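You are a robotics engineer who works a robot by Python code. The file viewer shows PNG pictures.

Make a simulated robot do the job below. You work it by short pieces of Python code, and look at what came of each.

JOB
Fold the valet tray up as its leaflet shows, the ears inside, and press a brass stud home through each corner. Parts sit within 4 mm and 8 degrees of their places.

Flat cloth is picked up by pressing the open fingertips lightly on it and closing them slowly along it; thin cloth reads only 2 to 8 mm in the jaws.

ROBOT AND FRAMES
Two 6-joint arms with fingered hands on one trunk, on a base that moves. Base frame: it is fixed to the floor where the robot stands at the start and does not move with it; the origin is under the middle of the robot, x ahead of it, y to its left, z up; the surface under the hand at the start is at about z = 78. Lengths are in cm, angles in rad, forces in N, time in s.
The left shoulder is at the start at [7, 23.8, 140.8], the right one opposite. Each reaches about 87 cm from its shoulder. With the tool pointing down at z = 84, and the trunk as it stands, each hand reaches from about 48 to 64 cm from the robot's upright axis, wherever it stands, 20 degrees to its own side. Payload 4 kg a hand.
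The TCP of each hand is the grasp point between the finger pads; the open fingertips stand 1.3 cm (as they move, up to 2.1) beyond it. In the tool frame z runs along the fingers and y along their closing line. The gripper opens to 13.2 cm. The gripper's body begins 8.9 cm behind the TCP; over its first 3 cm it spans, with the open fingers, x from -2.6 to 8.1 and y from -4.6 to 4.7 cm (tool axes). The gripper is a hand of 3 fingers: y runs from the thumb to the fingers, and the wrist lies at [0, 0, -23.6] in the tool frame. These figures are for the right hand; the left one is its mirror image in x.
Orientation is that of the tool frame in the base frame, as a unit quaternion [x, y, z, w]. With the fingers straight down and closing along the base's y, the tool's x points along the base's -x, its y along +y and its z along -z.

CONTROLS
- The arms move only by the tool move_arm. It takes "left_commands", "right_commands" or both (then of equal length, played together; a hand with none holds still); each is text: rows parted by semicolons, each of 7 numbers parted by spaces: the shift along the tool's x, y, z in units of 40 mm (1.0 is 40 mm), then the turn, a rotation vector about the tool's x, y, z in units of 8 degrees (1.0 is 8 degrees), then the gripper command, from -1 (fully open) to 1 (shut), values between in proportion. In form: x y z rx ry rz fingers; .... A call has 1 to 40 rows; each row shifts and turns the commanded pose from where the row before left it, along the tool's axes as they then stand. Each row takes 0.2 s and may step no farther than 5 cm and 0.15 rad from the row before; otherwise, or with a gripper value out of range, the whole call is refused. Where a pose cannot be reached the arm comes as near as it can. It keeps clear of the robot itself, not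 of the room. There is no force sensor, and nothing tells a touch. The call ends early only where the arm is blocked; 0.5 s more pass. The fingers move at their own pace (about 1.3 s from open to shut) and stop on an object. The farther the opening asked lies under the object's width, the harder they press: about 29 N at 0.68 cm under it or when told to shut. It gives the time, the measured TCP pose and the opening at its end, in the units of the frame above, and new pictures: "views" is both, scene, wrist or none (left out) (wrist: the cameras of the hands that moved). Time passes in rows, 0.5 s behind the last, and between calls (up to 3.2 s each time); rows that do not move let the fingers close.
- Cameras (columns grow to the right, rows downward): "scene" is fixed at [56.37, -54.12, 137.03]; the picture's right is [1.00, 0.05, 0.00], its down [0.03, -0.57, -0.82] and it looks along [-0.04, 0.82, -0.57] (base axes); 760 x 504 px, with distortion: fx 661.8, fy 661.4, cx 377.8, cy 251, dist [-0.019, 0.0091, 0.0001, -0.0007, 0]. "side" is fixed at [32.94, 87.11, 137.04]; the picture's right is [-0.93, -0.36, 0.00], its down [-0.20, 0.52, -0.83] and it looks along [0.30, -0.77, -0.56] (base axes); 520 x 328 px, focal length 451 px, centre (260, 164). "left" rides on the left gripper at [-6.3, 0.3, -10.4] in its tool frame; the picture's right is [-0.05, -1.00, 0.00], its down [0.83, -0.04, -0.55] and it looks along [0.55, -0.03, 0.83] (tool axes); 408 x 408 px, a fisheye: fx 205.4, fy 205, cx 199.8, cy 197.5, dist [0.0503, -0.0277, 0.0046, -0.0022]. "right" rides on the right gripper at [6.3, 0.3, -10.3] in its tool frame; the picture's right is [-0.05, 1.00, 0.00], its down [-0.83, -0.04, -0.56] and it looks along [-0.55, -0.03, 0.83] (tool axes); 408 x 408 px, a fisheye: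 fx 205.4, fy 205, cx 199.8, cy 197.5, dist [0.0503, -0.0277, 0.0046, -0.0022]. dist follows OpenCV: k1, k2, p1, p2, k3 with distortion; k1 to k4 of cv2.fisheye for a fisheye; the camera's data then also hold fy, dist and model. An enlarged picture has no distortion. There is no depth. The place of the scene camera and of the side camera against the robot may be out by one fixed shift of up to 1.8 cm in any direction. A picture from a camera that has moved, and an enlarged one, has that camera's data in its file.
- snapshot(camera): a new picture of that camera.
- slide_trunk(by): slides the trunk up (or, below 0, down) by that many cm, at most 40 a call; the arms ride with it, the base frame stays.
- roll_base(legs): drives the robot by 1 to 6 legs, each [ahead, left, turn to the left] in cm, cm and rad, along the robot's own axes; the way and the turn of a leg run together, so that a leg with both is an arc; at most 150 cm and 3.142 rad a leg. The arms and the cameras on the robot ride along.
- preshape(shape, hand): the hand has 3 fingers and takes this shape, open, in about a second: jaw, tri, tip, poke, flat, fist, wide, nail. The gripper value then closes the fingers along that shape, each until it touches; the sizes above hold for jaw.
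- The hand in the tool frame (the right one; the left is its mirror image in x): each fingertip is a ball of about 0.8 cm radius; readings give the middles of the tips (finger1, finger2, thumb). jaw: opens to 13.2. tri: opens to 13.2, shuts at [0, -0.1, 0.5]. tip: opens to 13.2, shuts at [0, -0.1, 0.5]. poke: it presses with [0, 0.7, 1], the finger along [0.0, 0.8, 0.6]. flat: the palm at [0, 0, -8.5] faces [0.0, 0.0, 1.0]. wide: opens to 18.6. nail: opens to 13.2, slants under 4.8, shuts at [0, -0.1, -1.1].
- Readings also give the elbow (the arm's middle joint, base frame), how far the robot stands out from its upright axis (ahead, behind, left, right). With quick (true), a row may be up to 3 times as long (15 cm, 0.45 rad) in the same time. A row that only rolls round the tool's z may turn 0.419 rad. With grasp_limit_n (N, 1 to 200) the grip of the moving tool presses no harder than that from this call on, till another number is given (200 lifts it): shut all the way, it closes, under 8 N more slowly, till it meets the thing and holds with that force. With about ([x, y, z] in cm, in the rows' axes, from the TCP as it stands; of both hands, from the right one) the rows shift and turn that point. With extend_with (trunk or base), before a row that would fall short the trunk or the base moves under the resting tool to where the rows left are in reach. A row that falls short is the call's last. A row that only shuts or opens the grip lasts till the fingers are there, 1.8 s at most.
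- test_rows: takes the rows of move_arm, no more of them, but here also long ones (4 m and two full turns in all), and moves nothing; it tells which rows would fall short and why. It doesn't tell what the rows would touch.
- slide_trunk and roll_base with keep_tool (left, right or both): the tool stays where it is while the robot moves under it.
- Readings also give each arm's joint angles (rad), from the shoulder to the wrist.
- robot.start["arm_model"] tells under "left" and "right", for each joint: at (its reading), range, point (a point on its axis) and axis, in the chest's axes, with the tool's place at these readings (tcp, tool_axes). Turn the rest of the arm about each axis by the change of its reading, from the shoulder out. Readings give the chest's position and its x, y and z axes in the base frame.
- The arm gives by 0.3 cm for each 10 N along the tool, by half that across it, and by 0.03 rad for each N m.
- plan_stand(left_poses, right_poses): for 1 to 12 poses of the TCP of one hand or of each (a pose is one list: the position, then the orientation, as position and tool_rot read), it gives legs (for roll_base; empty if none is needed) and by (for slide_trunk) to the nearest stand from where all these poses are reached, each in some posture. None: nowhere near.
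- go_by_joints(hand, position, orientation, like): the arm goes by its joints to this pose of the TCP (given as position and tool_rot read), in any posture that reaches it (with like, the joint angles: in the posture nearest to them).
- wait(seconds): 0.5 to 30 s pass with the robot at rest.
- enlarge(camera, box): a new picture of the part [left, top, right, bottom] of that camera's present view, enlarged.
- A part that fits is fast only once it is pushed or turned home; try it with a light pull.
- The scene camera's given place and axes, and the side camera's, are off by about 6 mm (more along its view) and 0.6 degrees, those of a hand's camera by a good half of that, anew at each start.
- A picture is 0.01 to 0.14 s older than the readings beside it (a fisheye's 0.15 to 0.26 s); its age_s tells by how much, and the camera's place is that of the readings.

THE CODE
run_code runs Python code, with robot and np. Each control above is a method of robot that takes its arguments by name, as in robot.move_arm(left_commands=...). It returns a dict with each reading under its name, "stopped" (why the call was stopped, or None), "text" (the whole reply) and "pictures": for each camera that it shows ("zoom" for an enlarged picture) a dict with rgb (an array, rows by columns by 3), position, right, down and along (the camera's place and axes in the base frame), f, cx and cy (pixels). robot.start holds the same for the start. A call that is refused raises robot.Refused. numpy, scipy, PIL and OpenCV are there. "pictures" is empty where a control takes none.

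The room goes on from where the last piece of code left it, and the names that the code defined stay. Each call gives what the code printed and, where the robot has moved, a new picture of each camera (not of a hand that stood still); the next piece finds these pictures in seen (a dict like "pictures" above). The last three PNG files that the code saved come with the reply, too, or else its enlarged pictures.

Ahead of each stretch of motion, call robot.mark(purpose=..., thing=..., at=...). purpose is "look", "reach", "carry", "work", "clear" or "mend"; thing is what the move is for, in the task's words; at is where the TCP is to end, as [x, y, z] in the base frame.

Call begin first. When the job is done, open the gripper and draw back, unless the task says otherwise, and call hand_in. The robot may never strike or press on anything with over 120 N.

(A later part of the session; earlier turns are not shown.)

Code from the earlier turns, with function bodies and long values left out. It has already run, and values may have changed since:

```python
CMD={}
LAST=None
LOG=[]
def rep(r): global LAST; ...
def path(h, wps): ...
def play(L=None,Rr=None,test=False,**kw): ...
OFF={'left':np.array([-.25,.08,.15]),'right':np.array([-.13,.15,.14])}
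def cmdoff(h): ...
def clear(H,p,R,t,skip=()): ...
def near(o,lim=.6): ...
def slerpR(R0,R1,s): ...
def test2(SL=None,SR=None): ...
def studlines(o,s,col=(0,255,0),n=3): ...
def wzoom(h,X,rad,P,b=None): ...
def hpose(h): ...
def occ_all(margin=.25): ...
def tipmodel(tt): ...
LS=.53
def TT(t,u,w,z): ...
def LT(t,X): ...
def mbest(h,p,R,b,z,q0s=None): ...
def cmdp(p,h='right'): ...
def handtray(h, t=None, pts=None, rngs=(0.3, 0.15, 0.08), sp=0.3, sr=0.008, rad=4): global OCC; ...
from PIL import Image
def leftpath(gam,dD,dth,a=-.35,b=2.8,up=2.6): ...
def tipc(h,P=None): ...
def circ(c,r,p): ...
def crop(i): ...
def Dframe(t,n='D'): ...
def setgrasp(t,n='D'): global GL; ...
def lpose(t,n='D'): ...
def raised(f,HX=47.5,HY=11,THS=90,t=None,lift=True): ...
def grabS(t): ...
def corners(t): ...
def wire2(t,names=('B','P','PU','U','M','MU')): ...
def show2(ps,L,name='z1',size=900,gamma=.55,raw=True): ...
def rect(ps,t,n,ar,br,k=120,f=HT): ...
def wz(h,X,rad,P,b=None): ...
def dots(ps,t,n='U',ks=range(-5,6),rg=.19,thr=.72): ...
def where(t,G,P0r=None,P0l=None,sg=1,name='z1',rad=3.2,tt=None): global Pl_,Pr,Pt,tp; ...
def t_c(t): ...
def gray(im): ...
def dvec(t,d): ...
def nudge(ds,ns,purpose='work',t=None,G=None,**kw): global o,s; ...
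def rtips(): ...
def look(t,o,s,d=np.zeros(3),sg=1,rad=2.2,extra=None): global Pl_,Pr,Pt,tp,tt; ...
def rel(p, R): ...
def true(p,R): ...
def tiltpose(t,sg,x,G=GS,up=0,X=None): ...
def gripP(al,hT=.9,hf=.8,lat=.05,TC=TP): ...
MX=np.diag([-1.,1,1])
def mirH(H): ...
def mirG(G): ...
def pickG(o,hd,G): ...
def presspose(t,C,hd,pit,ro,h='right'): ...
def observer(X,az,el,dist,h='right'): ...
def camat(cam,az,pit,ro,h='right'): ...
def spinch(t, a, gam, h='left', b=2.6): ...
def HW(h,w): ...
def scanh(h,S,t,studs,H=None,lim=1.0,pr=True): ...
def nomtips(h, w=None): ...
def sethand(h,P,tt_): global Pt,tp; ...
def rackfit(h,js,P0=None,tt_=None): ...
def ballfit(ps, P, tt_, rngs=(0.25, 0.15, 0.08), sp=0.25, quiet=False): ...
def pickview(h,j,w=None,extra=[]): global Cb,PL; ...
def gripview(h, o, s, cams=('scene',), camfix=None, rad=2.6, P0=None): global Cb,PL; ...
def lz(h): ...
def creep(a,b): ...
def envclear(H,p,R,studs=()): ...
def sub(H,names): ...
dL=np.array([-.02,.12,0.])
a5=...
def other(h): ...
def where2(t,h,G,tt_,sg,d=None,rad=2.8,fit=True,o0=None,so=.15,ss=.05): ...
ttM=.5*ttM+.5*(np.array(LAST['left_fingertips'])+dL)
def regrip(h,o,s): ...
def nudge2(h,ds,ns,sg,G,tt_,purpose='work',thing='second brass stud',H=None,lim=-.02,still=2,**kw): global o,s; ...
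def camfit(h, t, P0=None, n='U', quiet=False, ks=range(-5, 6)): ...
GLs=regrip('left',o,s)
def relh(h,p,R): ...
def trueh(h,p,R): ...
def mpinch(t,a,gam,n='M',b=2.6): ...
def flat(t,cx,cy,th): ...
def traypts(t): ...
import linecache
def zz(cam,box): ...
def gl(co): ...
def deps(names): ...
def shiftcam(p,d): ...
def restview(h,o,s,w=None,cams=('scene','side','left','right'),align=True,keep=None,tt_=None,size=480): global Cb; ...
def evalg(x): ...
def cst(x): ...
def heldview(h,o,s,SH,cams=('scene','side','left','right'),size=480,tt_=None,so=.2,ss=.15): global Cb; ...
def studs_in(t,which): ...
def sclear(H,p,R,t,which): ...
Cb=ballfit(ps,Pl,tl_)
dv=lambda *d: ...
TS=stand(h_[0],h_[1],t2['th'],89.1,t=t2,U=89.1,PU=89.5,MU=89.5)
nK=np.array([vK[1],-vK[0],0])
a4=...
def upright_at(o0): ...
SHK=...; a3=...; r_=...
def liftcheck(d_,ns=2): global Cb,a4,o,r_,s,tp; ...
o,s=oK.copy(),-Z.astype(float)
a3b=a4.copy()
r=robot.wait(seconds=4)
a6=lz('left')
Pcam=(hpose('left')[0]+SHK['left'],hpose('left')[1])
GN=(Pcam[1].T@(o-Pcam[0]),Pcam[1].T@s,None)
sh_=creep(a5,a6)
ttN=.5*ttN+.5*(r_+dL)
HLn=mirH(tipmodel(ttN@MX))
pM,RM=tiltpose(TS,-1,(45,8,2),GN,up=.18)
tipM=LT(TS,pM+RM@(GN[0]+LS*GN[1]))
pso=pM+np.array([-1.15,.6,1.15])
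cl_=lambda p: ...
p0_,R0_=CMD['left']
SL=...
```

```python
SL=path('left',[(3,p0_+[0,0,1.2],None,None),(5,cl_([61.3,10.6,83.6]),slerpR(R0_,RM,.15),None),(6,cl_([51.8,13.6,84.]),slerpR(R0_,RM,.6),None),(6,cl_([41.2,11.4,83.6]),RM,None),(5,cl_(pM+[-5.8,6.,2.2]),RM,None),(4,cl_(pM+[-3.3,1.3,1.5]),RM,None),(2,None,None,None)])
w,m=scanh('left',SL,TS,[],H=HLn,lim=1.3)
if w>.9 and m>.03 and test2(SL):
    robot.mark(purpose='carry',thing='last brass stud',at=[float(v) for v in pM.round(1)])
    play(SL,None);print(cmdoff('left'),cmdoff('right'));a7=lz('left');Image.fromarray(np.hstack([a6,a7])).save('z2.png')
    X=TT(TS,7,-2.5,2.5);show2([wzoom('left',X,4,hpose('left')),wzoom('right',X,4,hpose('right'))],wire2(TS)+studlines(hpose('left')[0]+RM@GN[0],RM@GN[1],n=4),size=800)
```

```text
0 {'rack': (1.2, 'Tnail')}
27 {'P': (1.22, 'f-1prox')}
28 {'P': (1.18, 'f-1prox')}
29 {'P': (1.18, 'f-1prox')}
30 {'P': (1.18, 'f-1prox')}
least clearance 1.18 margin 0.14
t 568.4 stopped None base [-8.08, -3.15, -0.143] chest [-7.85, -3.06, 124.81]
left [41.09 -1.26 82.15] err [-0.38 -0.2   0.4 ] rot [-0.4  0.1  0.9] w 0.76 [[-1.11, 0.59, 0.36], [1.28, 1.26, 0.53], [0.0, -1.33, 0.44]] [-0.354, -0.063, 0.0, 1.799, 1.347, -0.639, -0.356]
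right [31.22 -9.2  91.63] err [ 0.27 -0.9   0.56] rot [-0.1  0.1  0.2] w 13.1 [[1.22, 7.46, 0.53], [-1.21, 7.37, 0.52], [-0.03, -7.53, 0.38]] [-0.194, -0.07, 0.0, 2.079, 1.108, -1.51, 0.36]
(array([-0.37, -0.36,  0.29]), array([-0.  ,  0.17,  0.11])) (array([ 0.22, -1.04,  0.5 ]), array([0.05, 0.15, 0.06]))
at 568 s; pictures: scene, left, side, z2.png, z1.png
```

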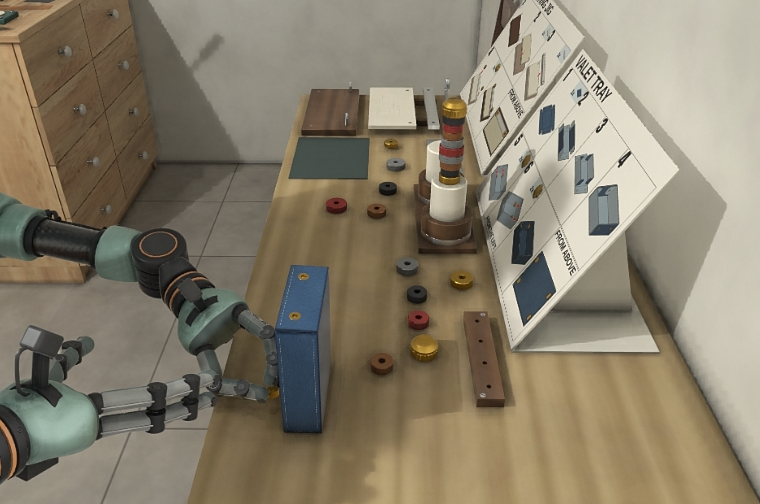

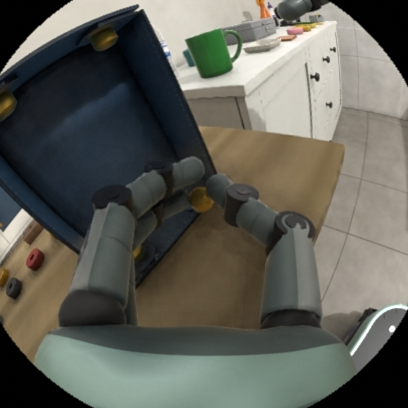

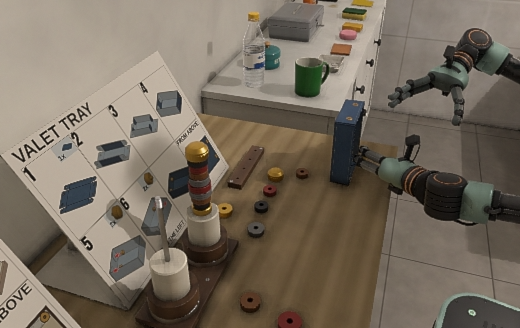

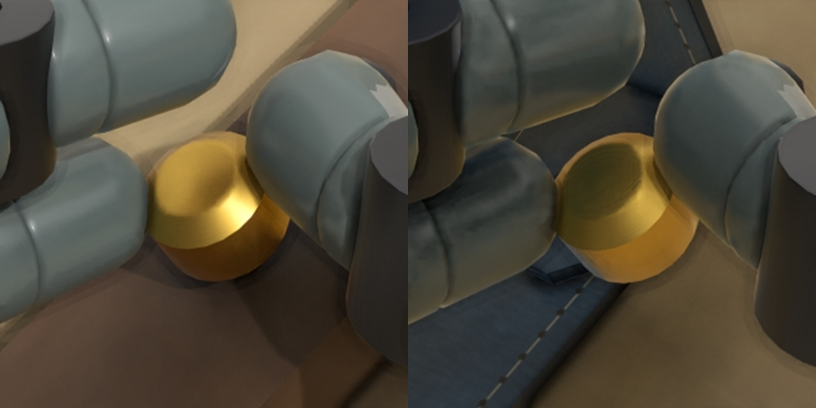

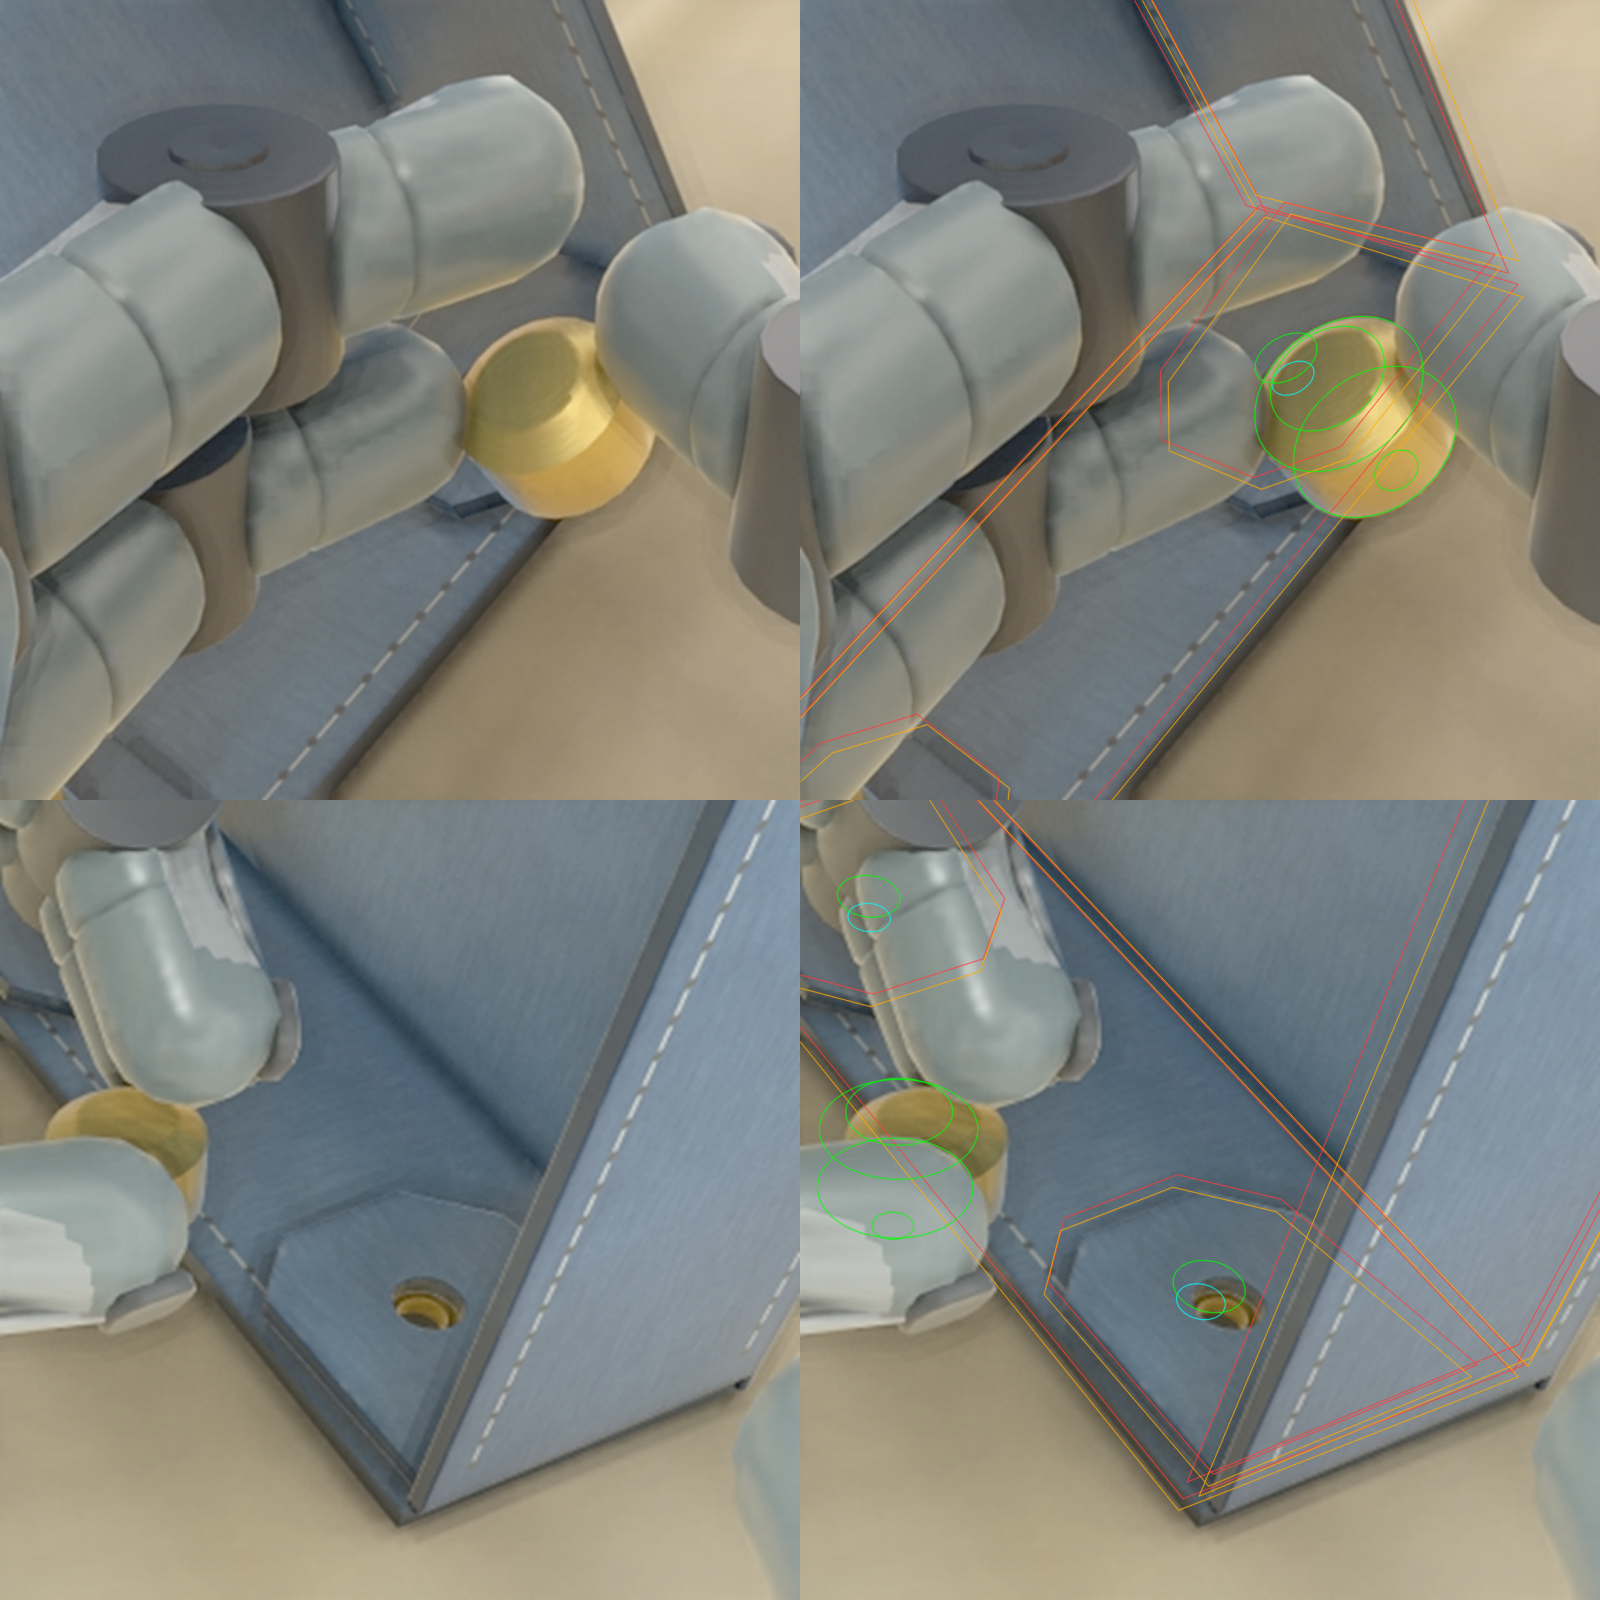

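```python
OFF['left']=np.array([-.38,-.27,.33]);OFF['right']=np.array([.24,-.95,.54]);OCC=occ_all()
HPs={}
HPs['left']=handtray('left',TS,pts=[TT(TS,7,-3.4,2.3),TT(TS,7,2,3),TT(TS,2,-5,2)],rngs=(.4,.25,.15,.08),rad=3.6)[0]
HPs['right']=handtray('right',TS,pts=[TT(TS,7,-3.4,2.3),TT(TS,7,3,2),TT(TS,2,-5,2)],rngs=(.5,.3,.15,.08),rad=3.6)[0]
o,s=where2(TS,'left',GN,ttN,-1,rad=3.5)
```

```text
left shift [-0.12  0.05 -0.16] rot deg [-0.35  0.04  0.35] n 79 res 0.19
right shift [ 0.01  0.39 -0.17] rot deg [-0.23 -0.15  0.25] n 227 res 0.11
left dots [-5, -4, -3, -2, -1, 0, 1, 2, 3, 4] res 0.002 moved [-0.16  0.05  0.21] vs nominal [-0.28  0.11  0.07]
right dots [-4, 4, 5] res 0.001 moved [-0.17 -0.22  0.28] vs nominal [-0.16  0.12  0.08]
by the grip: root [ 5.16 -2.17  5.9 ] tip [ 5.68 -2.25  5.87]
stud fit: shift [ 0.03 -0.01 -0.05] tilt deg [-1.6  0.2] res 0.004 [81, 42]
by the pictures: root [ 5.21 -2.19  5.85] tip [ 5.73 -2.27  5.81] s [ 0.984 -0.159 -0.078]
at 568 s; pictures: z1.png
```

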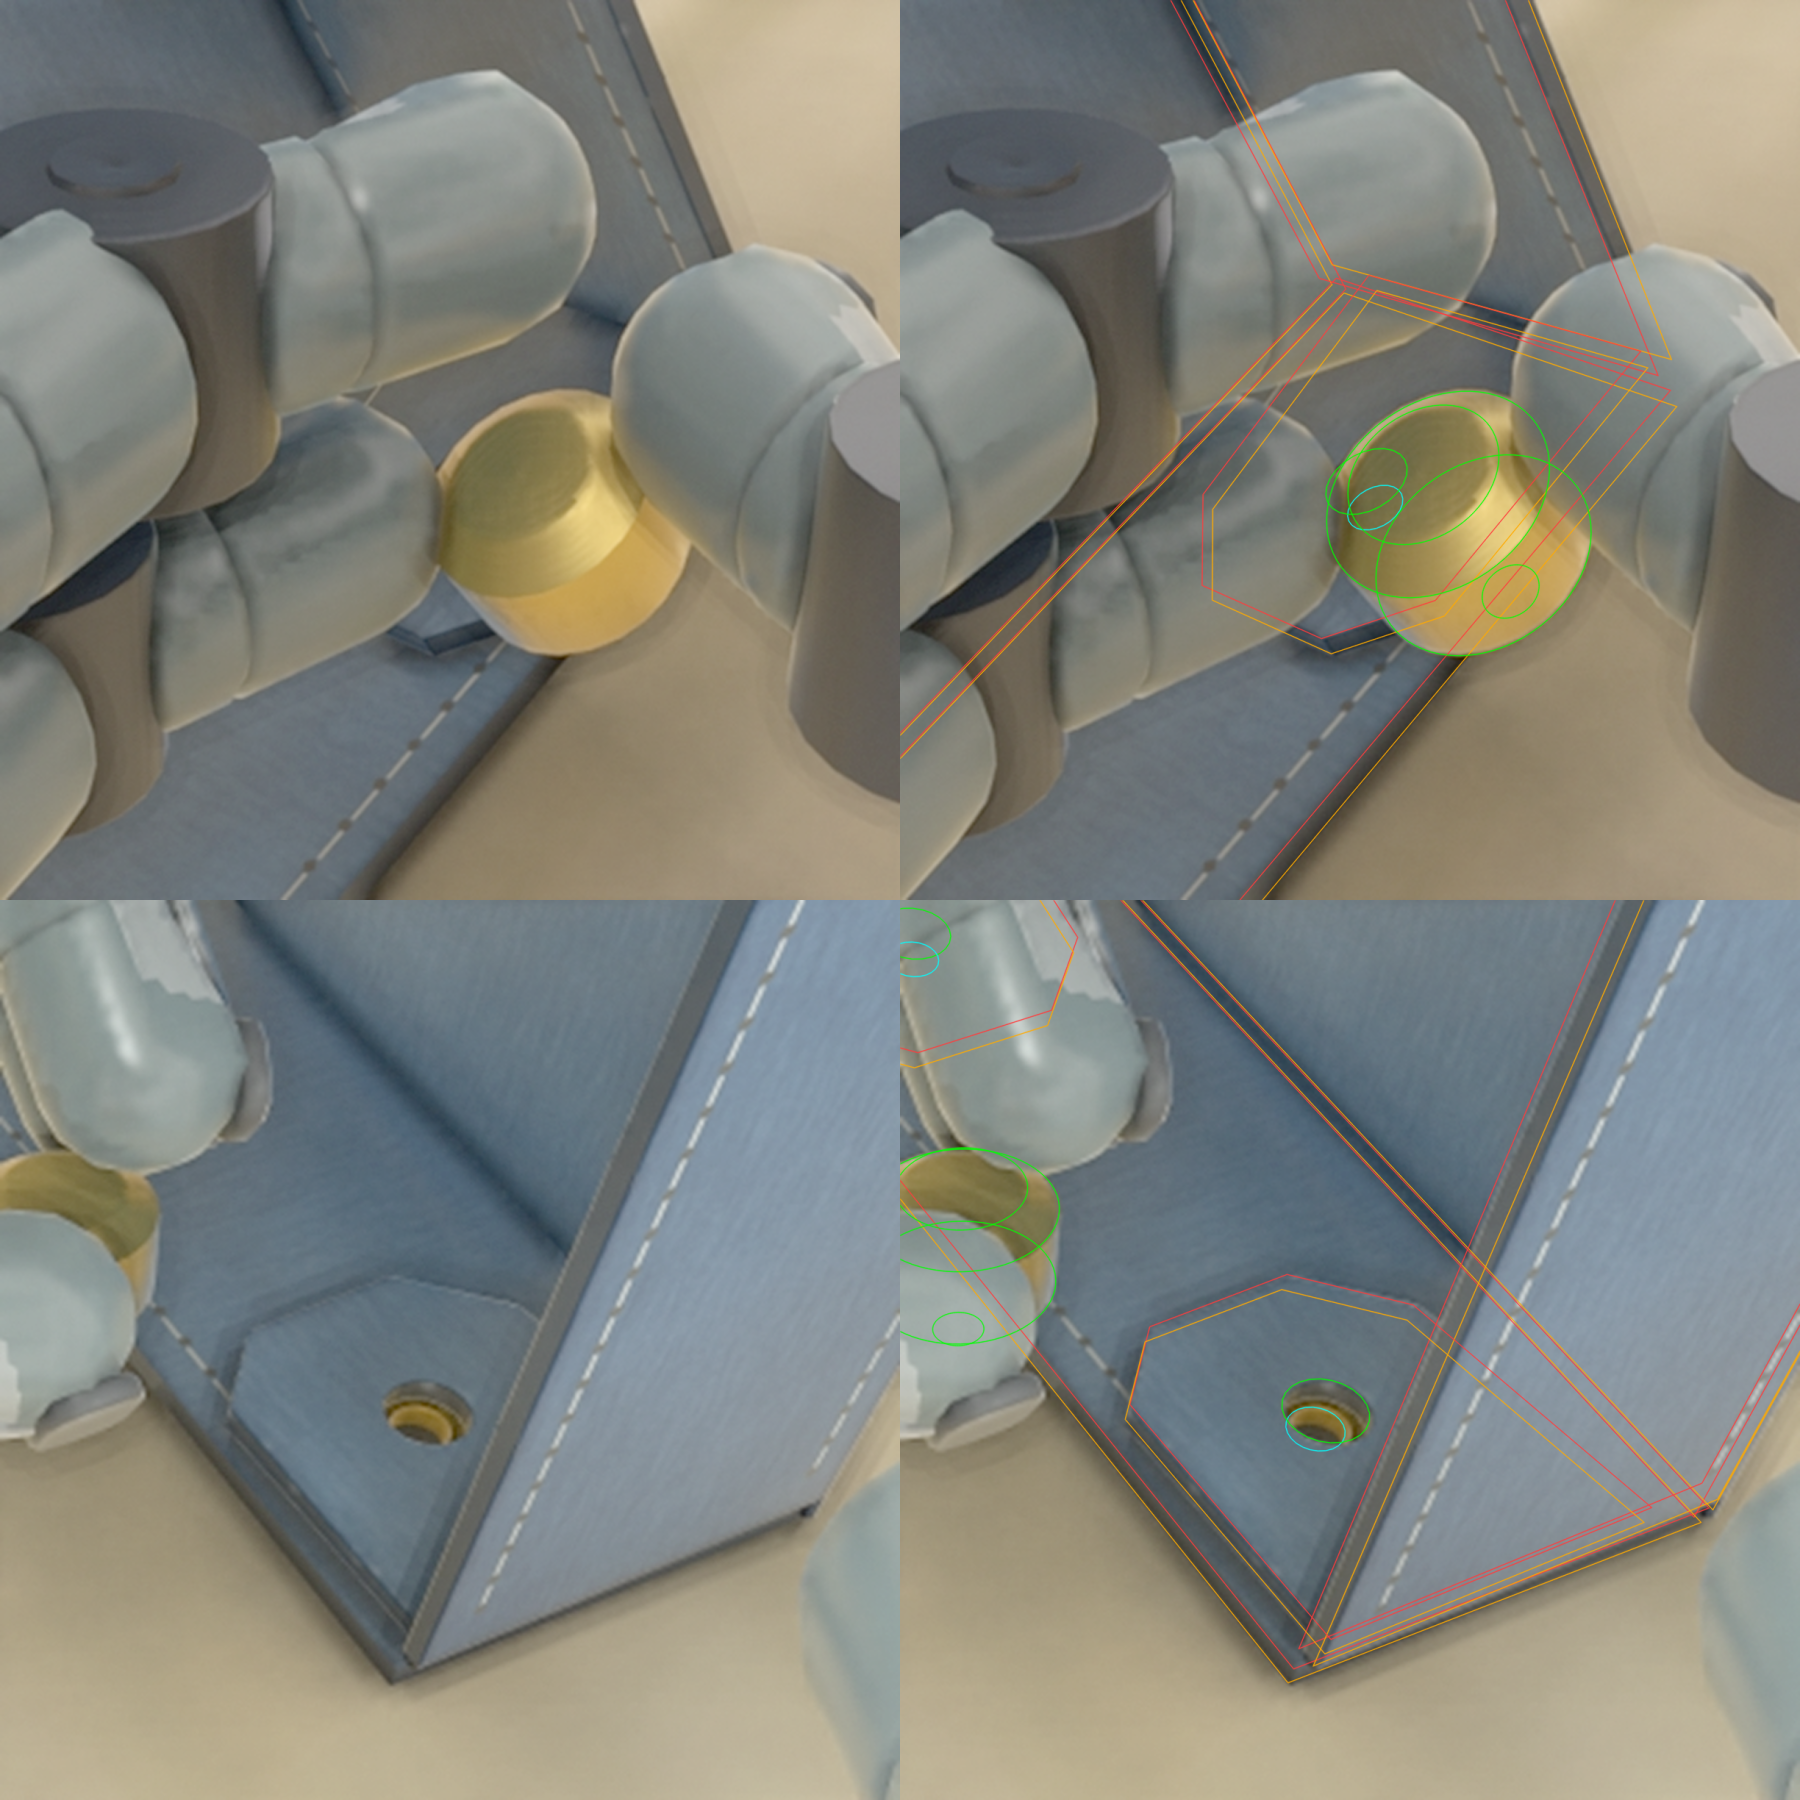

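```python
TS['M']=88.3;G6=regrip('left',o,s);print(G6,GN)
ttN2=ttN+(G6[0]-GN[0])*.7;HLn=mirH(tipmodel(ttN2@MX));GN=G6
tipnow=LT(TS,o+LS*s)
for tg in([6.5,-3.1,2.72],[6.95,-3.38,2.5],[7.48,-3.42,2.5]):
    d_=dv(*(np.array(tg)-tipnow));print(tg,near(clear(HLn,HPs['left'][0]+d_,HPs['left'][1],TS),.8))
d_=np.array([6.5,-3.1,2.72])-tipnow
nudge2('left',[d_*[.4,.5,.7],d_*[.6,.5,.3]],[3,3],-1,GN,ttN2,purpose='carry',thing='last brass stud',H=HLn,lim=.25)
```

```text
(array([ 1.51138095, -0.22873872,  0.84989201]), array([ 0.83268761, -0.43234537,  0.34598962]), None) (array([ 1.46420676, -0.23475845,  0.79473538]), array([ 0.83445074, -0.44754276,  0.32155472]), None)
[6.5, -3.1, 2.72] {'B': (0.57, 'f-1mid'), 'P': (0.47, 'f-1prox'), 'M': (0.45, 'Tnail')}
[6.95, -3.38, 2.5] {'B': (0.35, 'f-1mid'), 'P': (0.64, 'f-1prox'), 'M': (0.16, 'Tnail')}
[7.48, -3.42, 2.5] {'B': (0.35, 'f-1mid'), 'P': (0.67, 'f-1prox'), 'M': (0.12, 'Tnail'), 'MU': (0.28, 'Tdist'), 'U': (0.59, 'Tdist'), 'table': (0.36, 'Tprox')}
{'B': (0.57, 'f-1mid'), 'P': (0.47, 'f-1prox'), 'M': (0.45, 'Tnail')}
t 570.1 stopped None base [-8.08, -3.15, -0.143] chest [-7.83, -3.08, 124.81]
left [44.19 -2.09 81.2 ] err [-0.37 -0.25  0.27] rot [-0.4  0.   0.9] w 0.76 [[-1.11, 0.59, 0.36], [1.28, 1.26, 0.53], [0.0, -1.33, 0.44]] [-0.253, -0.065, 0.0, 1.688, 1.356, -0.63, -0.37]
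right [31.21 -9.21 91.63] err [ 0.26 -0.91  0.56] rot [-0.1  0.1  0.2] w 13.1 [[1.22, 7.46, 0.53], [-1.21, 7.37, 0.52], [-0.03, -7.53, 0.38]] [-0.194, -0.07, 0.0, 2.08, 1.108, -1.51, 0.36]
left dots [-4, -3, -2, -1, 0, 1, 2, 3, 4] res 0.002 moved [ 0.03  0.07 -0.14] vs nominal [-0.24  0.18 -0.07]
right dots [0, 1, 2, 3, 4] res 0.001 moved [-0.05 -0.04  0.06] vs nominal [-0.2   0.07  0.14]
by the grip: root [ 6.12 -2.95  2.72] tip [ 6.64 -3.03  2.68]
stud fit: shift [0.   0.01 0.01] tilt deg [ 0.1 -0.1] res 0.005 [81, 39]
by the pictures: root [ 6.11 -2.94  2.72] tip [ 6.63 -3.02  2.68] s [ 0.984 -0.159 -0.077]
at 570 s; pictures: scene, left, side, z1.png
```

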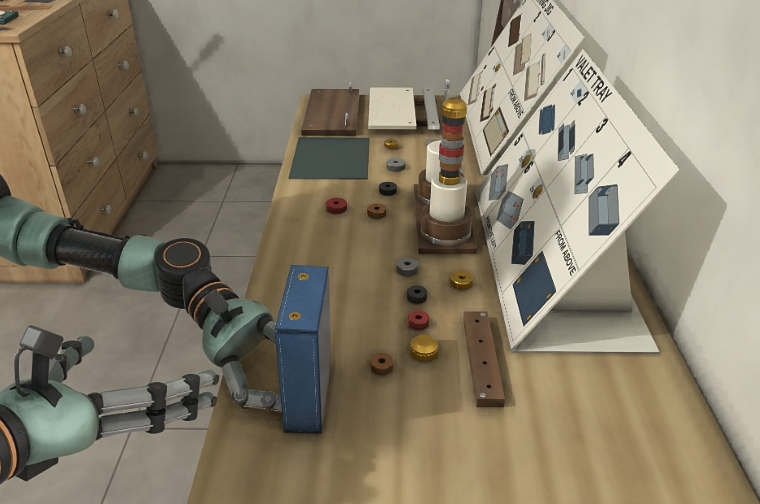

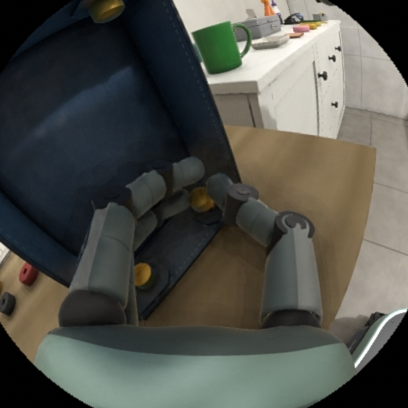

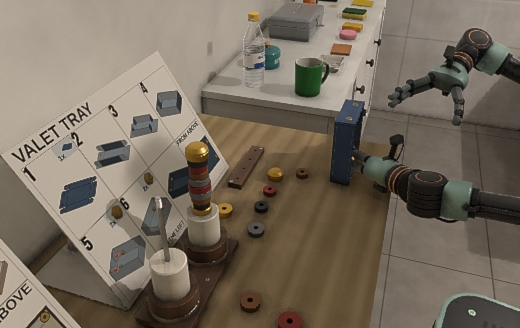

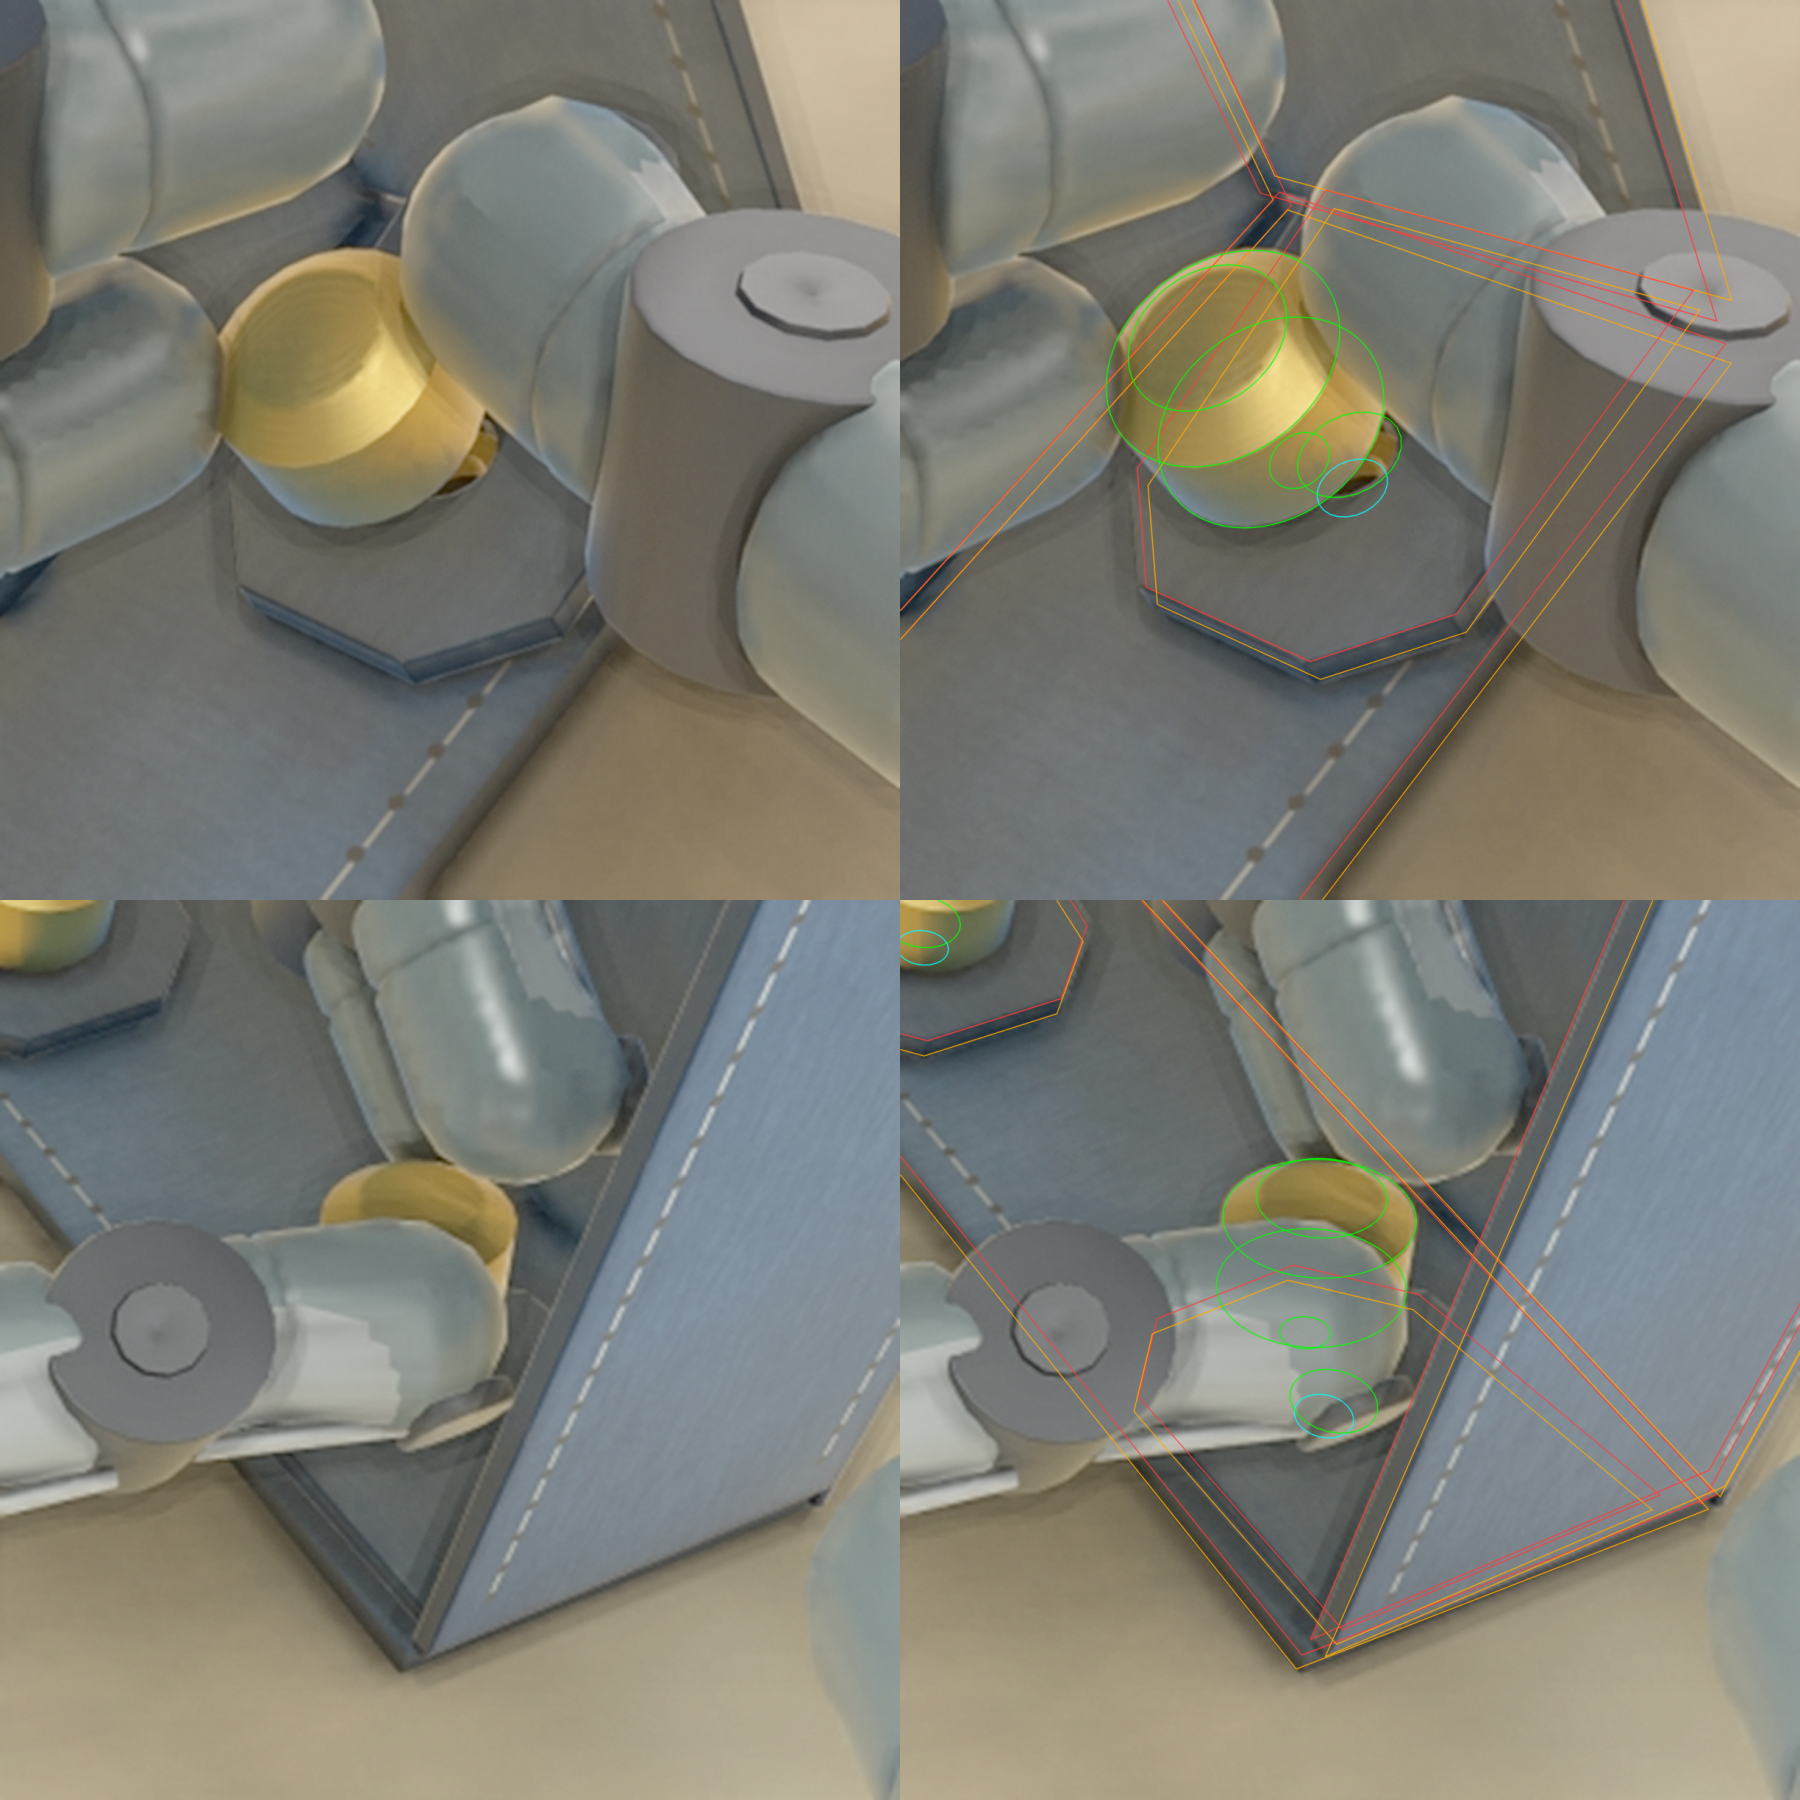

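```python
d_=np.array([6.9,-3.39,2.49])-LT(TS,o+LS*s)
nudge2('left',[d_*[.4,.7,.7],d_*[.6,.3,.3]],[2,2],-1,GN,ttN2,purpose='work',thing='last brass stud',H=HLn,lim=.05)
```

```text
{'B': (0.35, 'f-1mid'), 'M': (0.14, 'Tnail')}
t 571.4 stopped None base [-8.08, -3.15, -0.143] chest [-7.83, -3.08, 124.81]
left [44.41 -2.46 81.03] err [-0.34 -0.26  0.37] rot [-0.4  0.   0.9] w 0.76 [[-1.11, 0.59, 0.36], [1.28, 1.26, 0.53], [0.0, -1.33, 0.44]] [-0.244, -0.075, 0.0, 1.674, 1.354, -0.63, -0.379]
right [31.22 -9.21 91.63] err [ 0.27 -0.91  0.56] rot [-0.1  0.1  0.2] w 13.1 [[1.22, 7.46, 0.53], [-1.21, 7.37, 0.52], [-0.03, -7.53, 0.38]] [-0.194, -0.07, 0.0, 2.08, 1.108, -1.51, 0.36]
left dots [-5, -4, -3, -2, -1, 0, 1, 2, 3, 4] res 0.001 moved [ 0.03 -0.01  0.03] vs nominal [-0.21  0.17 -0.04]
right dots [-1, 0, 1, 2, 3, 4] res 0.001 moved [ 0.02  0.04 -0.04] vs nominal [-0.18  0.12  0.1 ]
by the grip: root [ 6.35 -3.32  2.5 ] tip [ 6.88 -3.41  2.46]
stud fit: shift [-0.01  0.01  0.02] tilt deg [-0.  -0.1] res 0.005 [81, 38]
by the pictures: root [ 6.34 -3.31  2.51] tip [ 6.86 -3.4   2.47] s [ 0.984 -0.161 -0.078]
at 571 s; pictures: scene, left, side, z1.png
```

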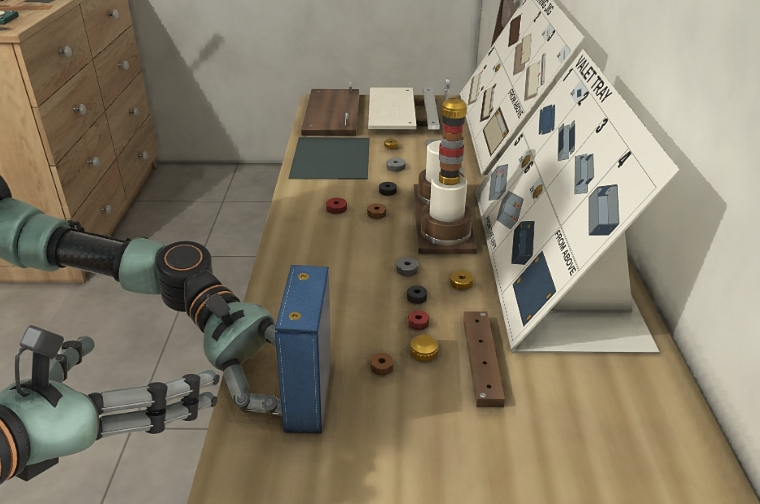

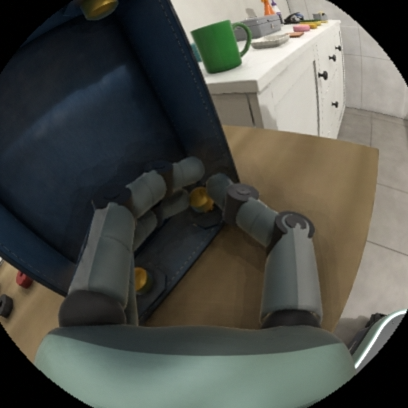

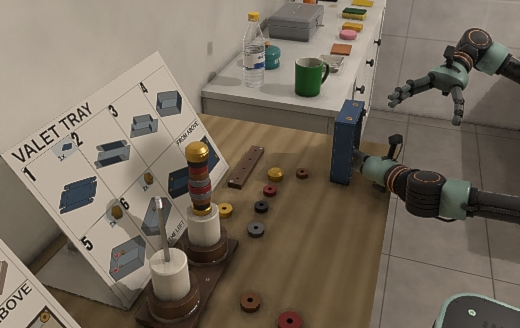

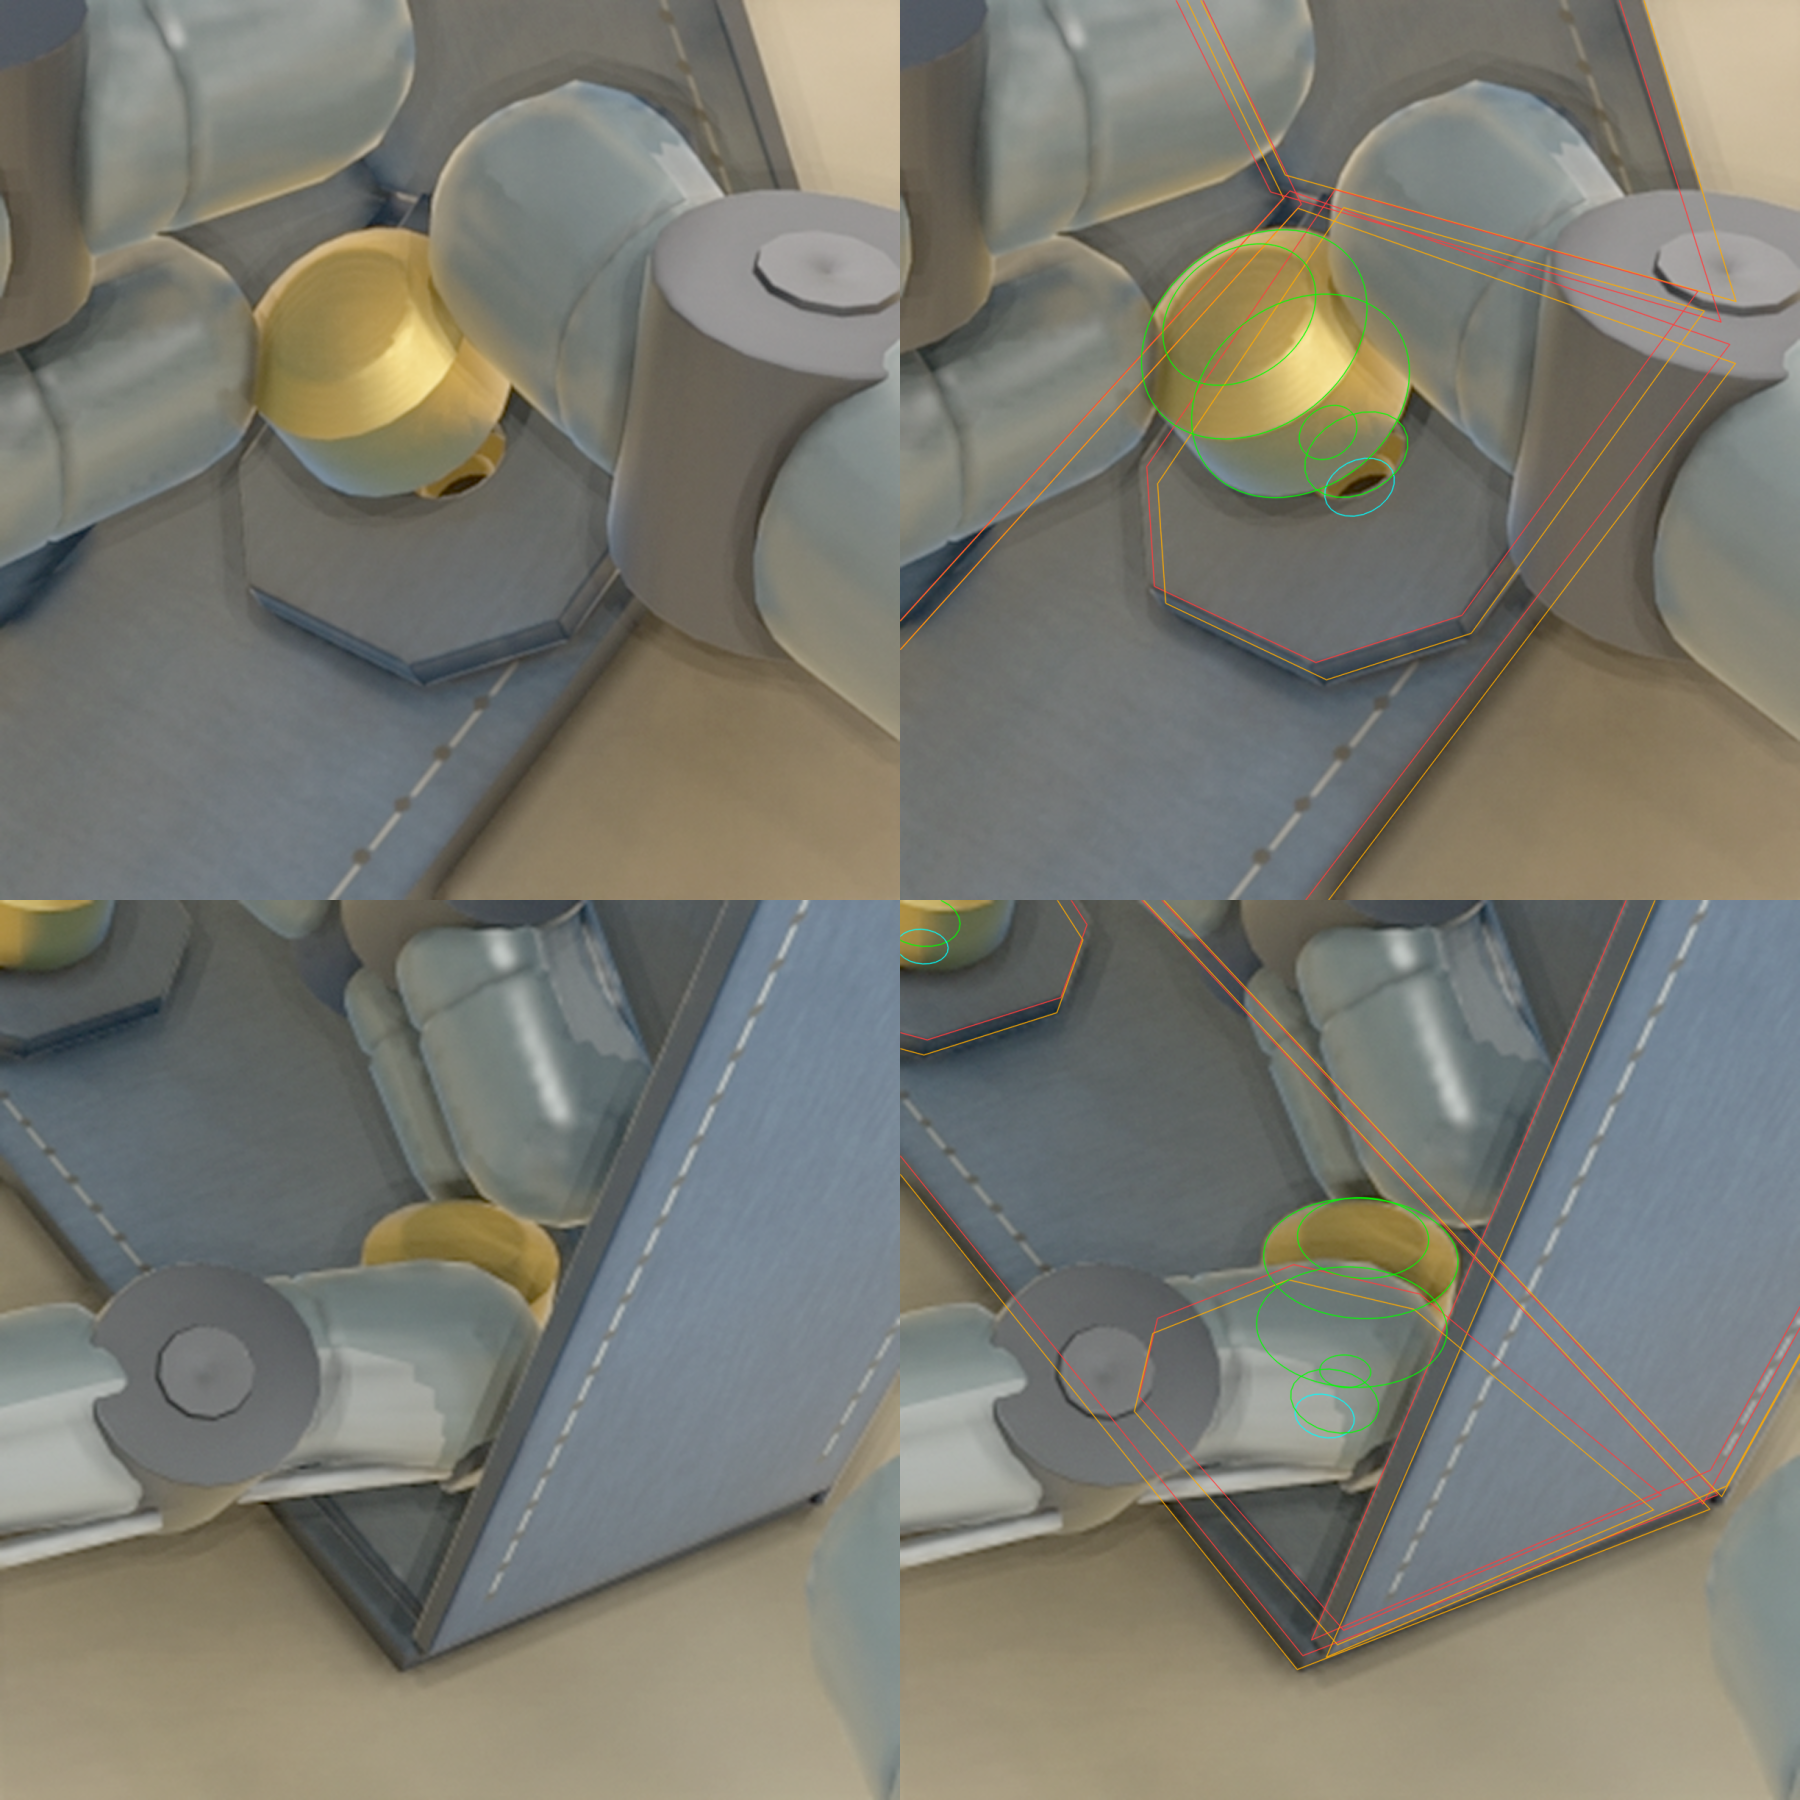

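```python
nudge2('left',[(.52,-.03,.02)],[4],-1,GN,ttN2,purpose='work',thing='last brass stud',H=HLn,lim=.0)
```

```text
{'B': (0.34, 'f-1mid'), 'M': (0.11, 'Tnail'), 'MU': (0.36, 'Tdist'), 'table': (0.45, 'Tprox')}
t 572.8 stopped None base [-8.08, -3.15, -0.143] chest [-7.83, -3.08, 124.81]
left [44.35 -2.59 80.29] err [-0.37 -0.36  0.15] rot [-0.4  0.   0.9] w 0.76 [[-1.11, 0.59, 0.36], [1.28, 1.26, 0.53], [0.0, -1.33, 0.44]] [-0.241, -0.075, 0.0, 1.651, 1.379, -0.625, -0.41]
right [31.22 -9.21 91.63] err [ 0.27 -0.91  0.56] rot [-0.1  0.1  0.2] w 13.1 [[1.22, 7.46, 0.53], [-1.21, 7.37, 0.52], [-0.03, -7.53, 0.38]] [-0.194, -0.07, 0.0, 2.08, 1.108, -1.51, 0.36]
left dots [-5, -4, -3, -2, -1, 0, 1, 2, 3, 4] res 0.001 moved [-0.07 -0.01 -0.05] vs nominal [-0.28  0.16 -0.08]
right dots [-3, -2, -1, 0, 1, 2, 3, 4] res 0.001 moved [ 0.    0.02 -0.01] vs nominal [-0.18  0.14  0.09]
by the grip: root [ 6.92 -3.37  2.59] tip [ 7.44 -3.45  2.55]
stud fit: shift [0.   0.01 0.02] tilt deg [-2.  -0.8] res 0.006 [81, 39]
by the pictures: root [ 6.89 -3.38  2.57] tip [ 7.41 -3.48  2.51] s [ 0.977 -0.186 -0.103]
at 573 s; pictures: scene, left, side, z1.png
```

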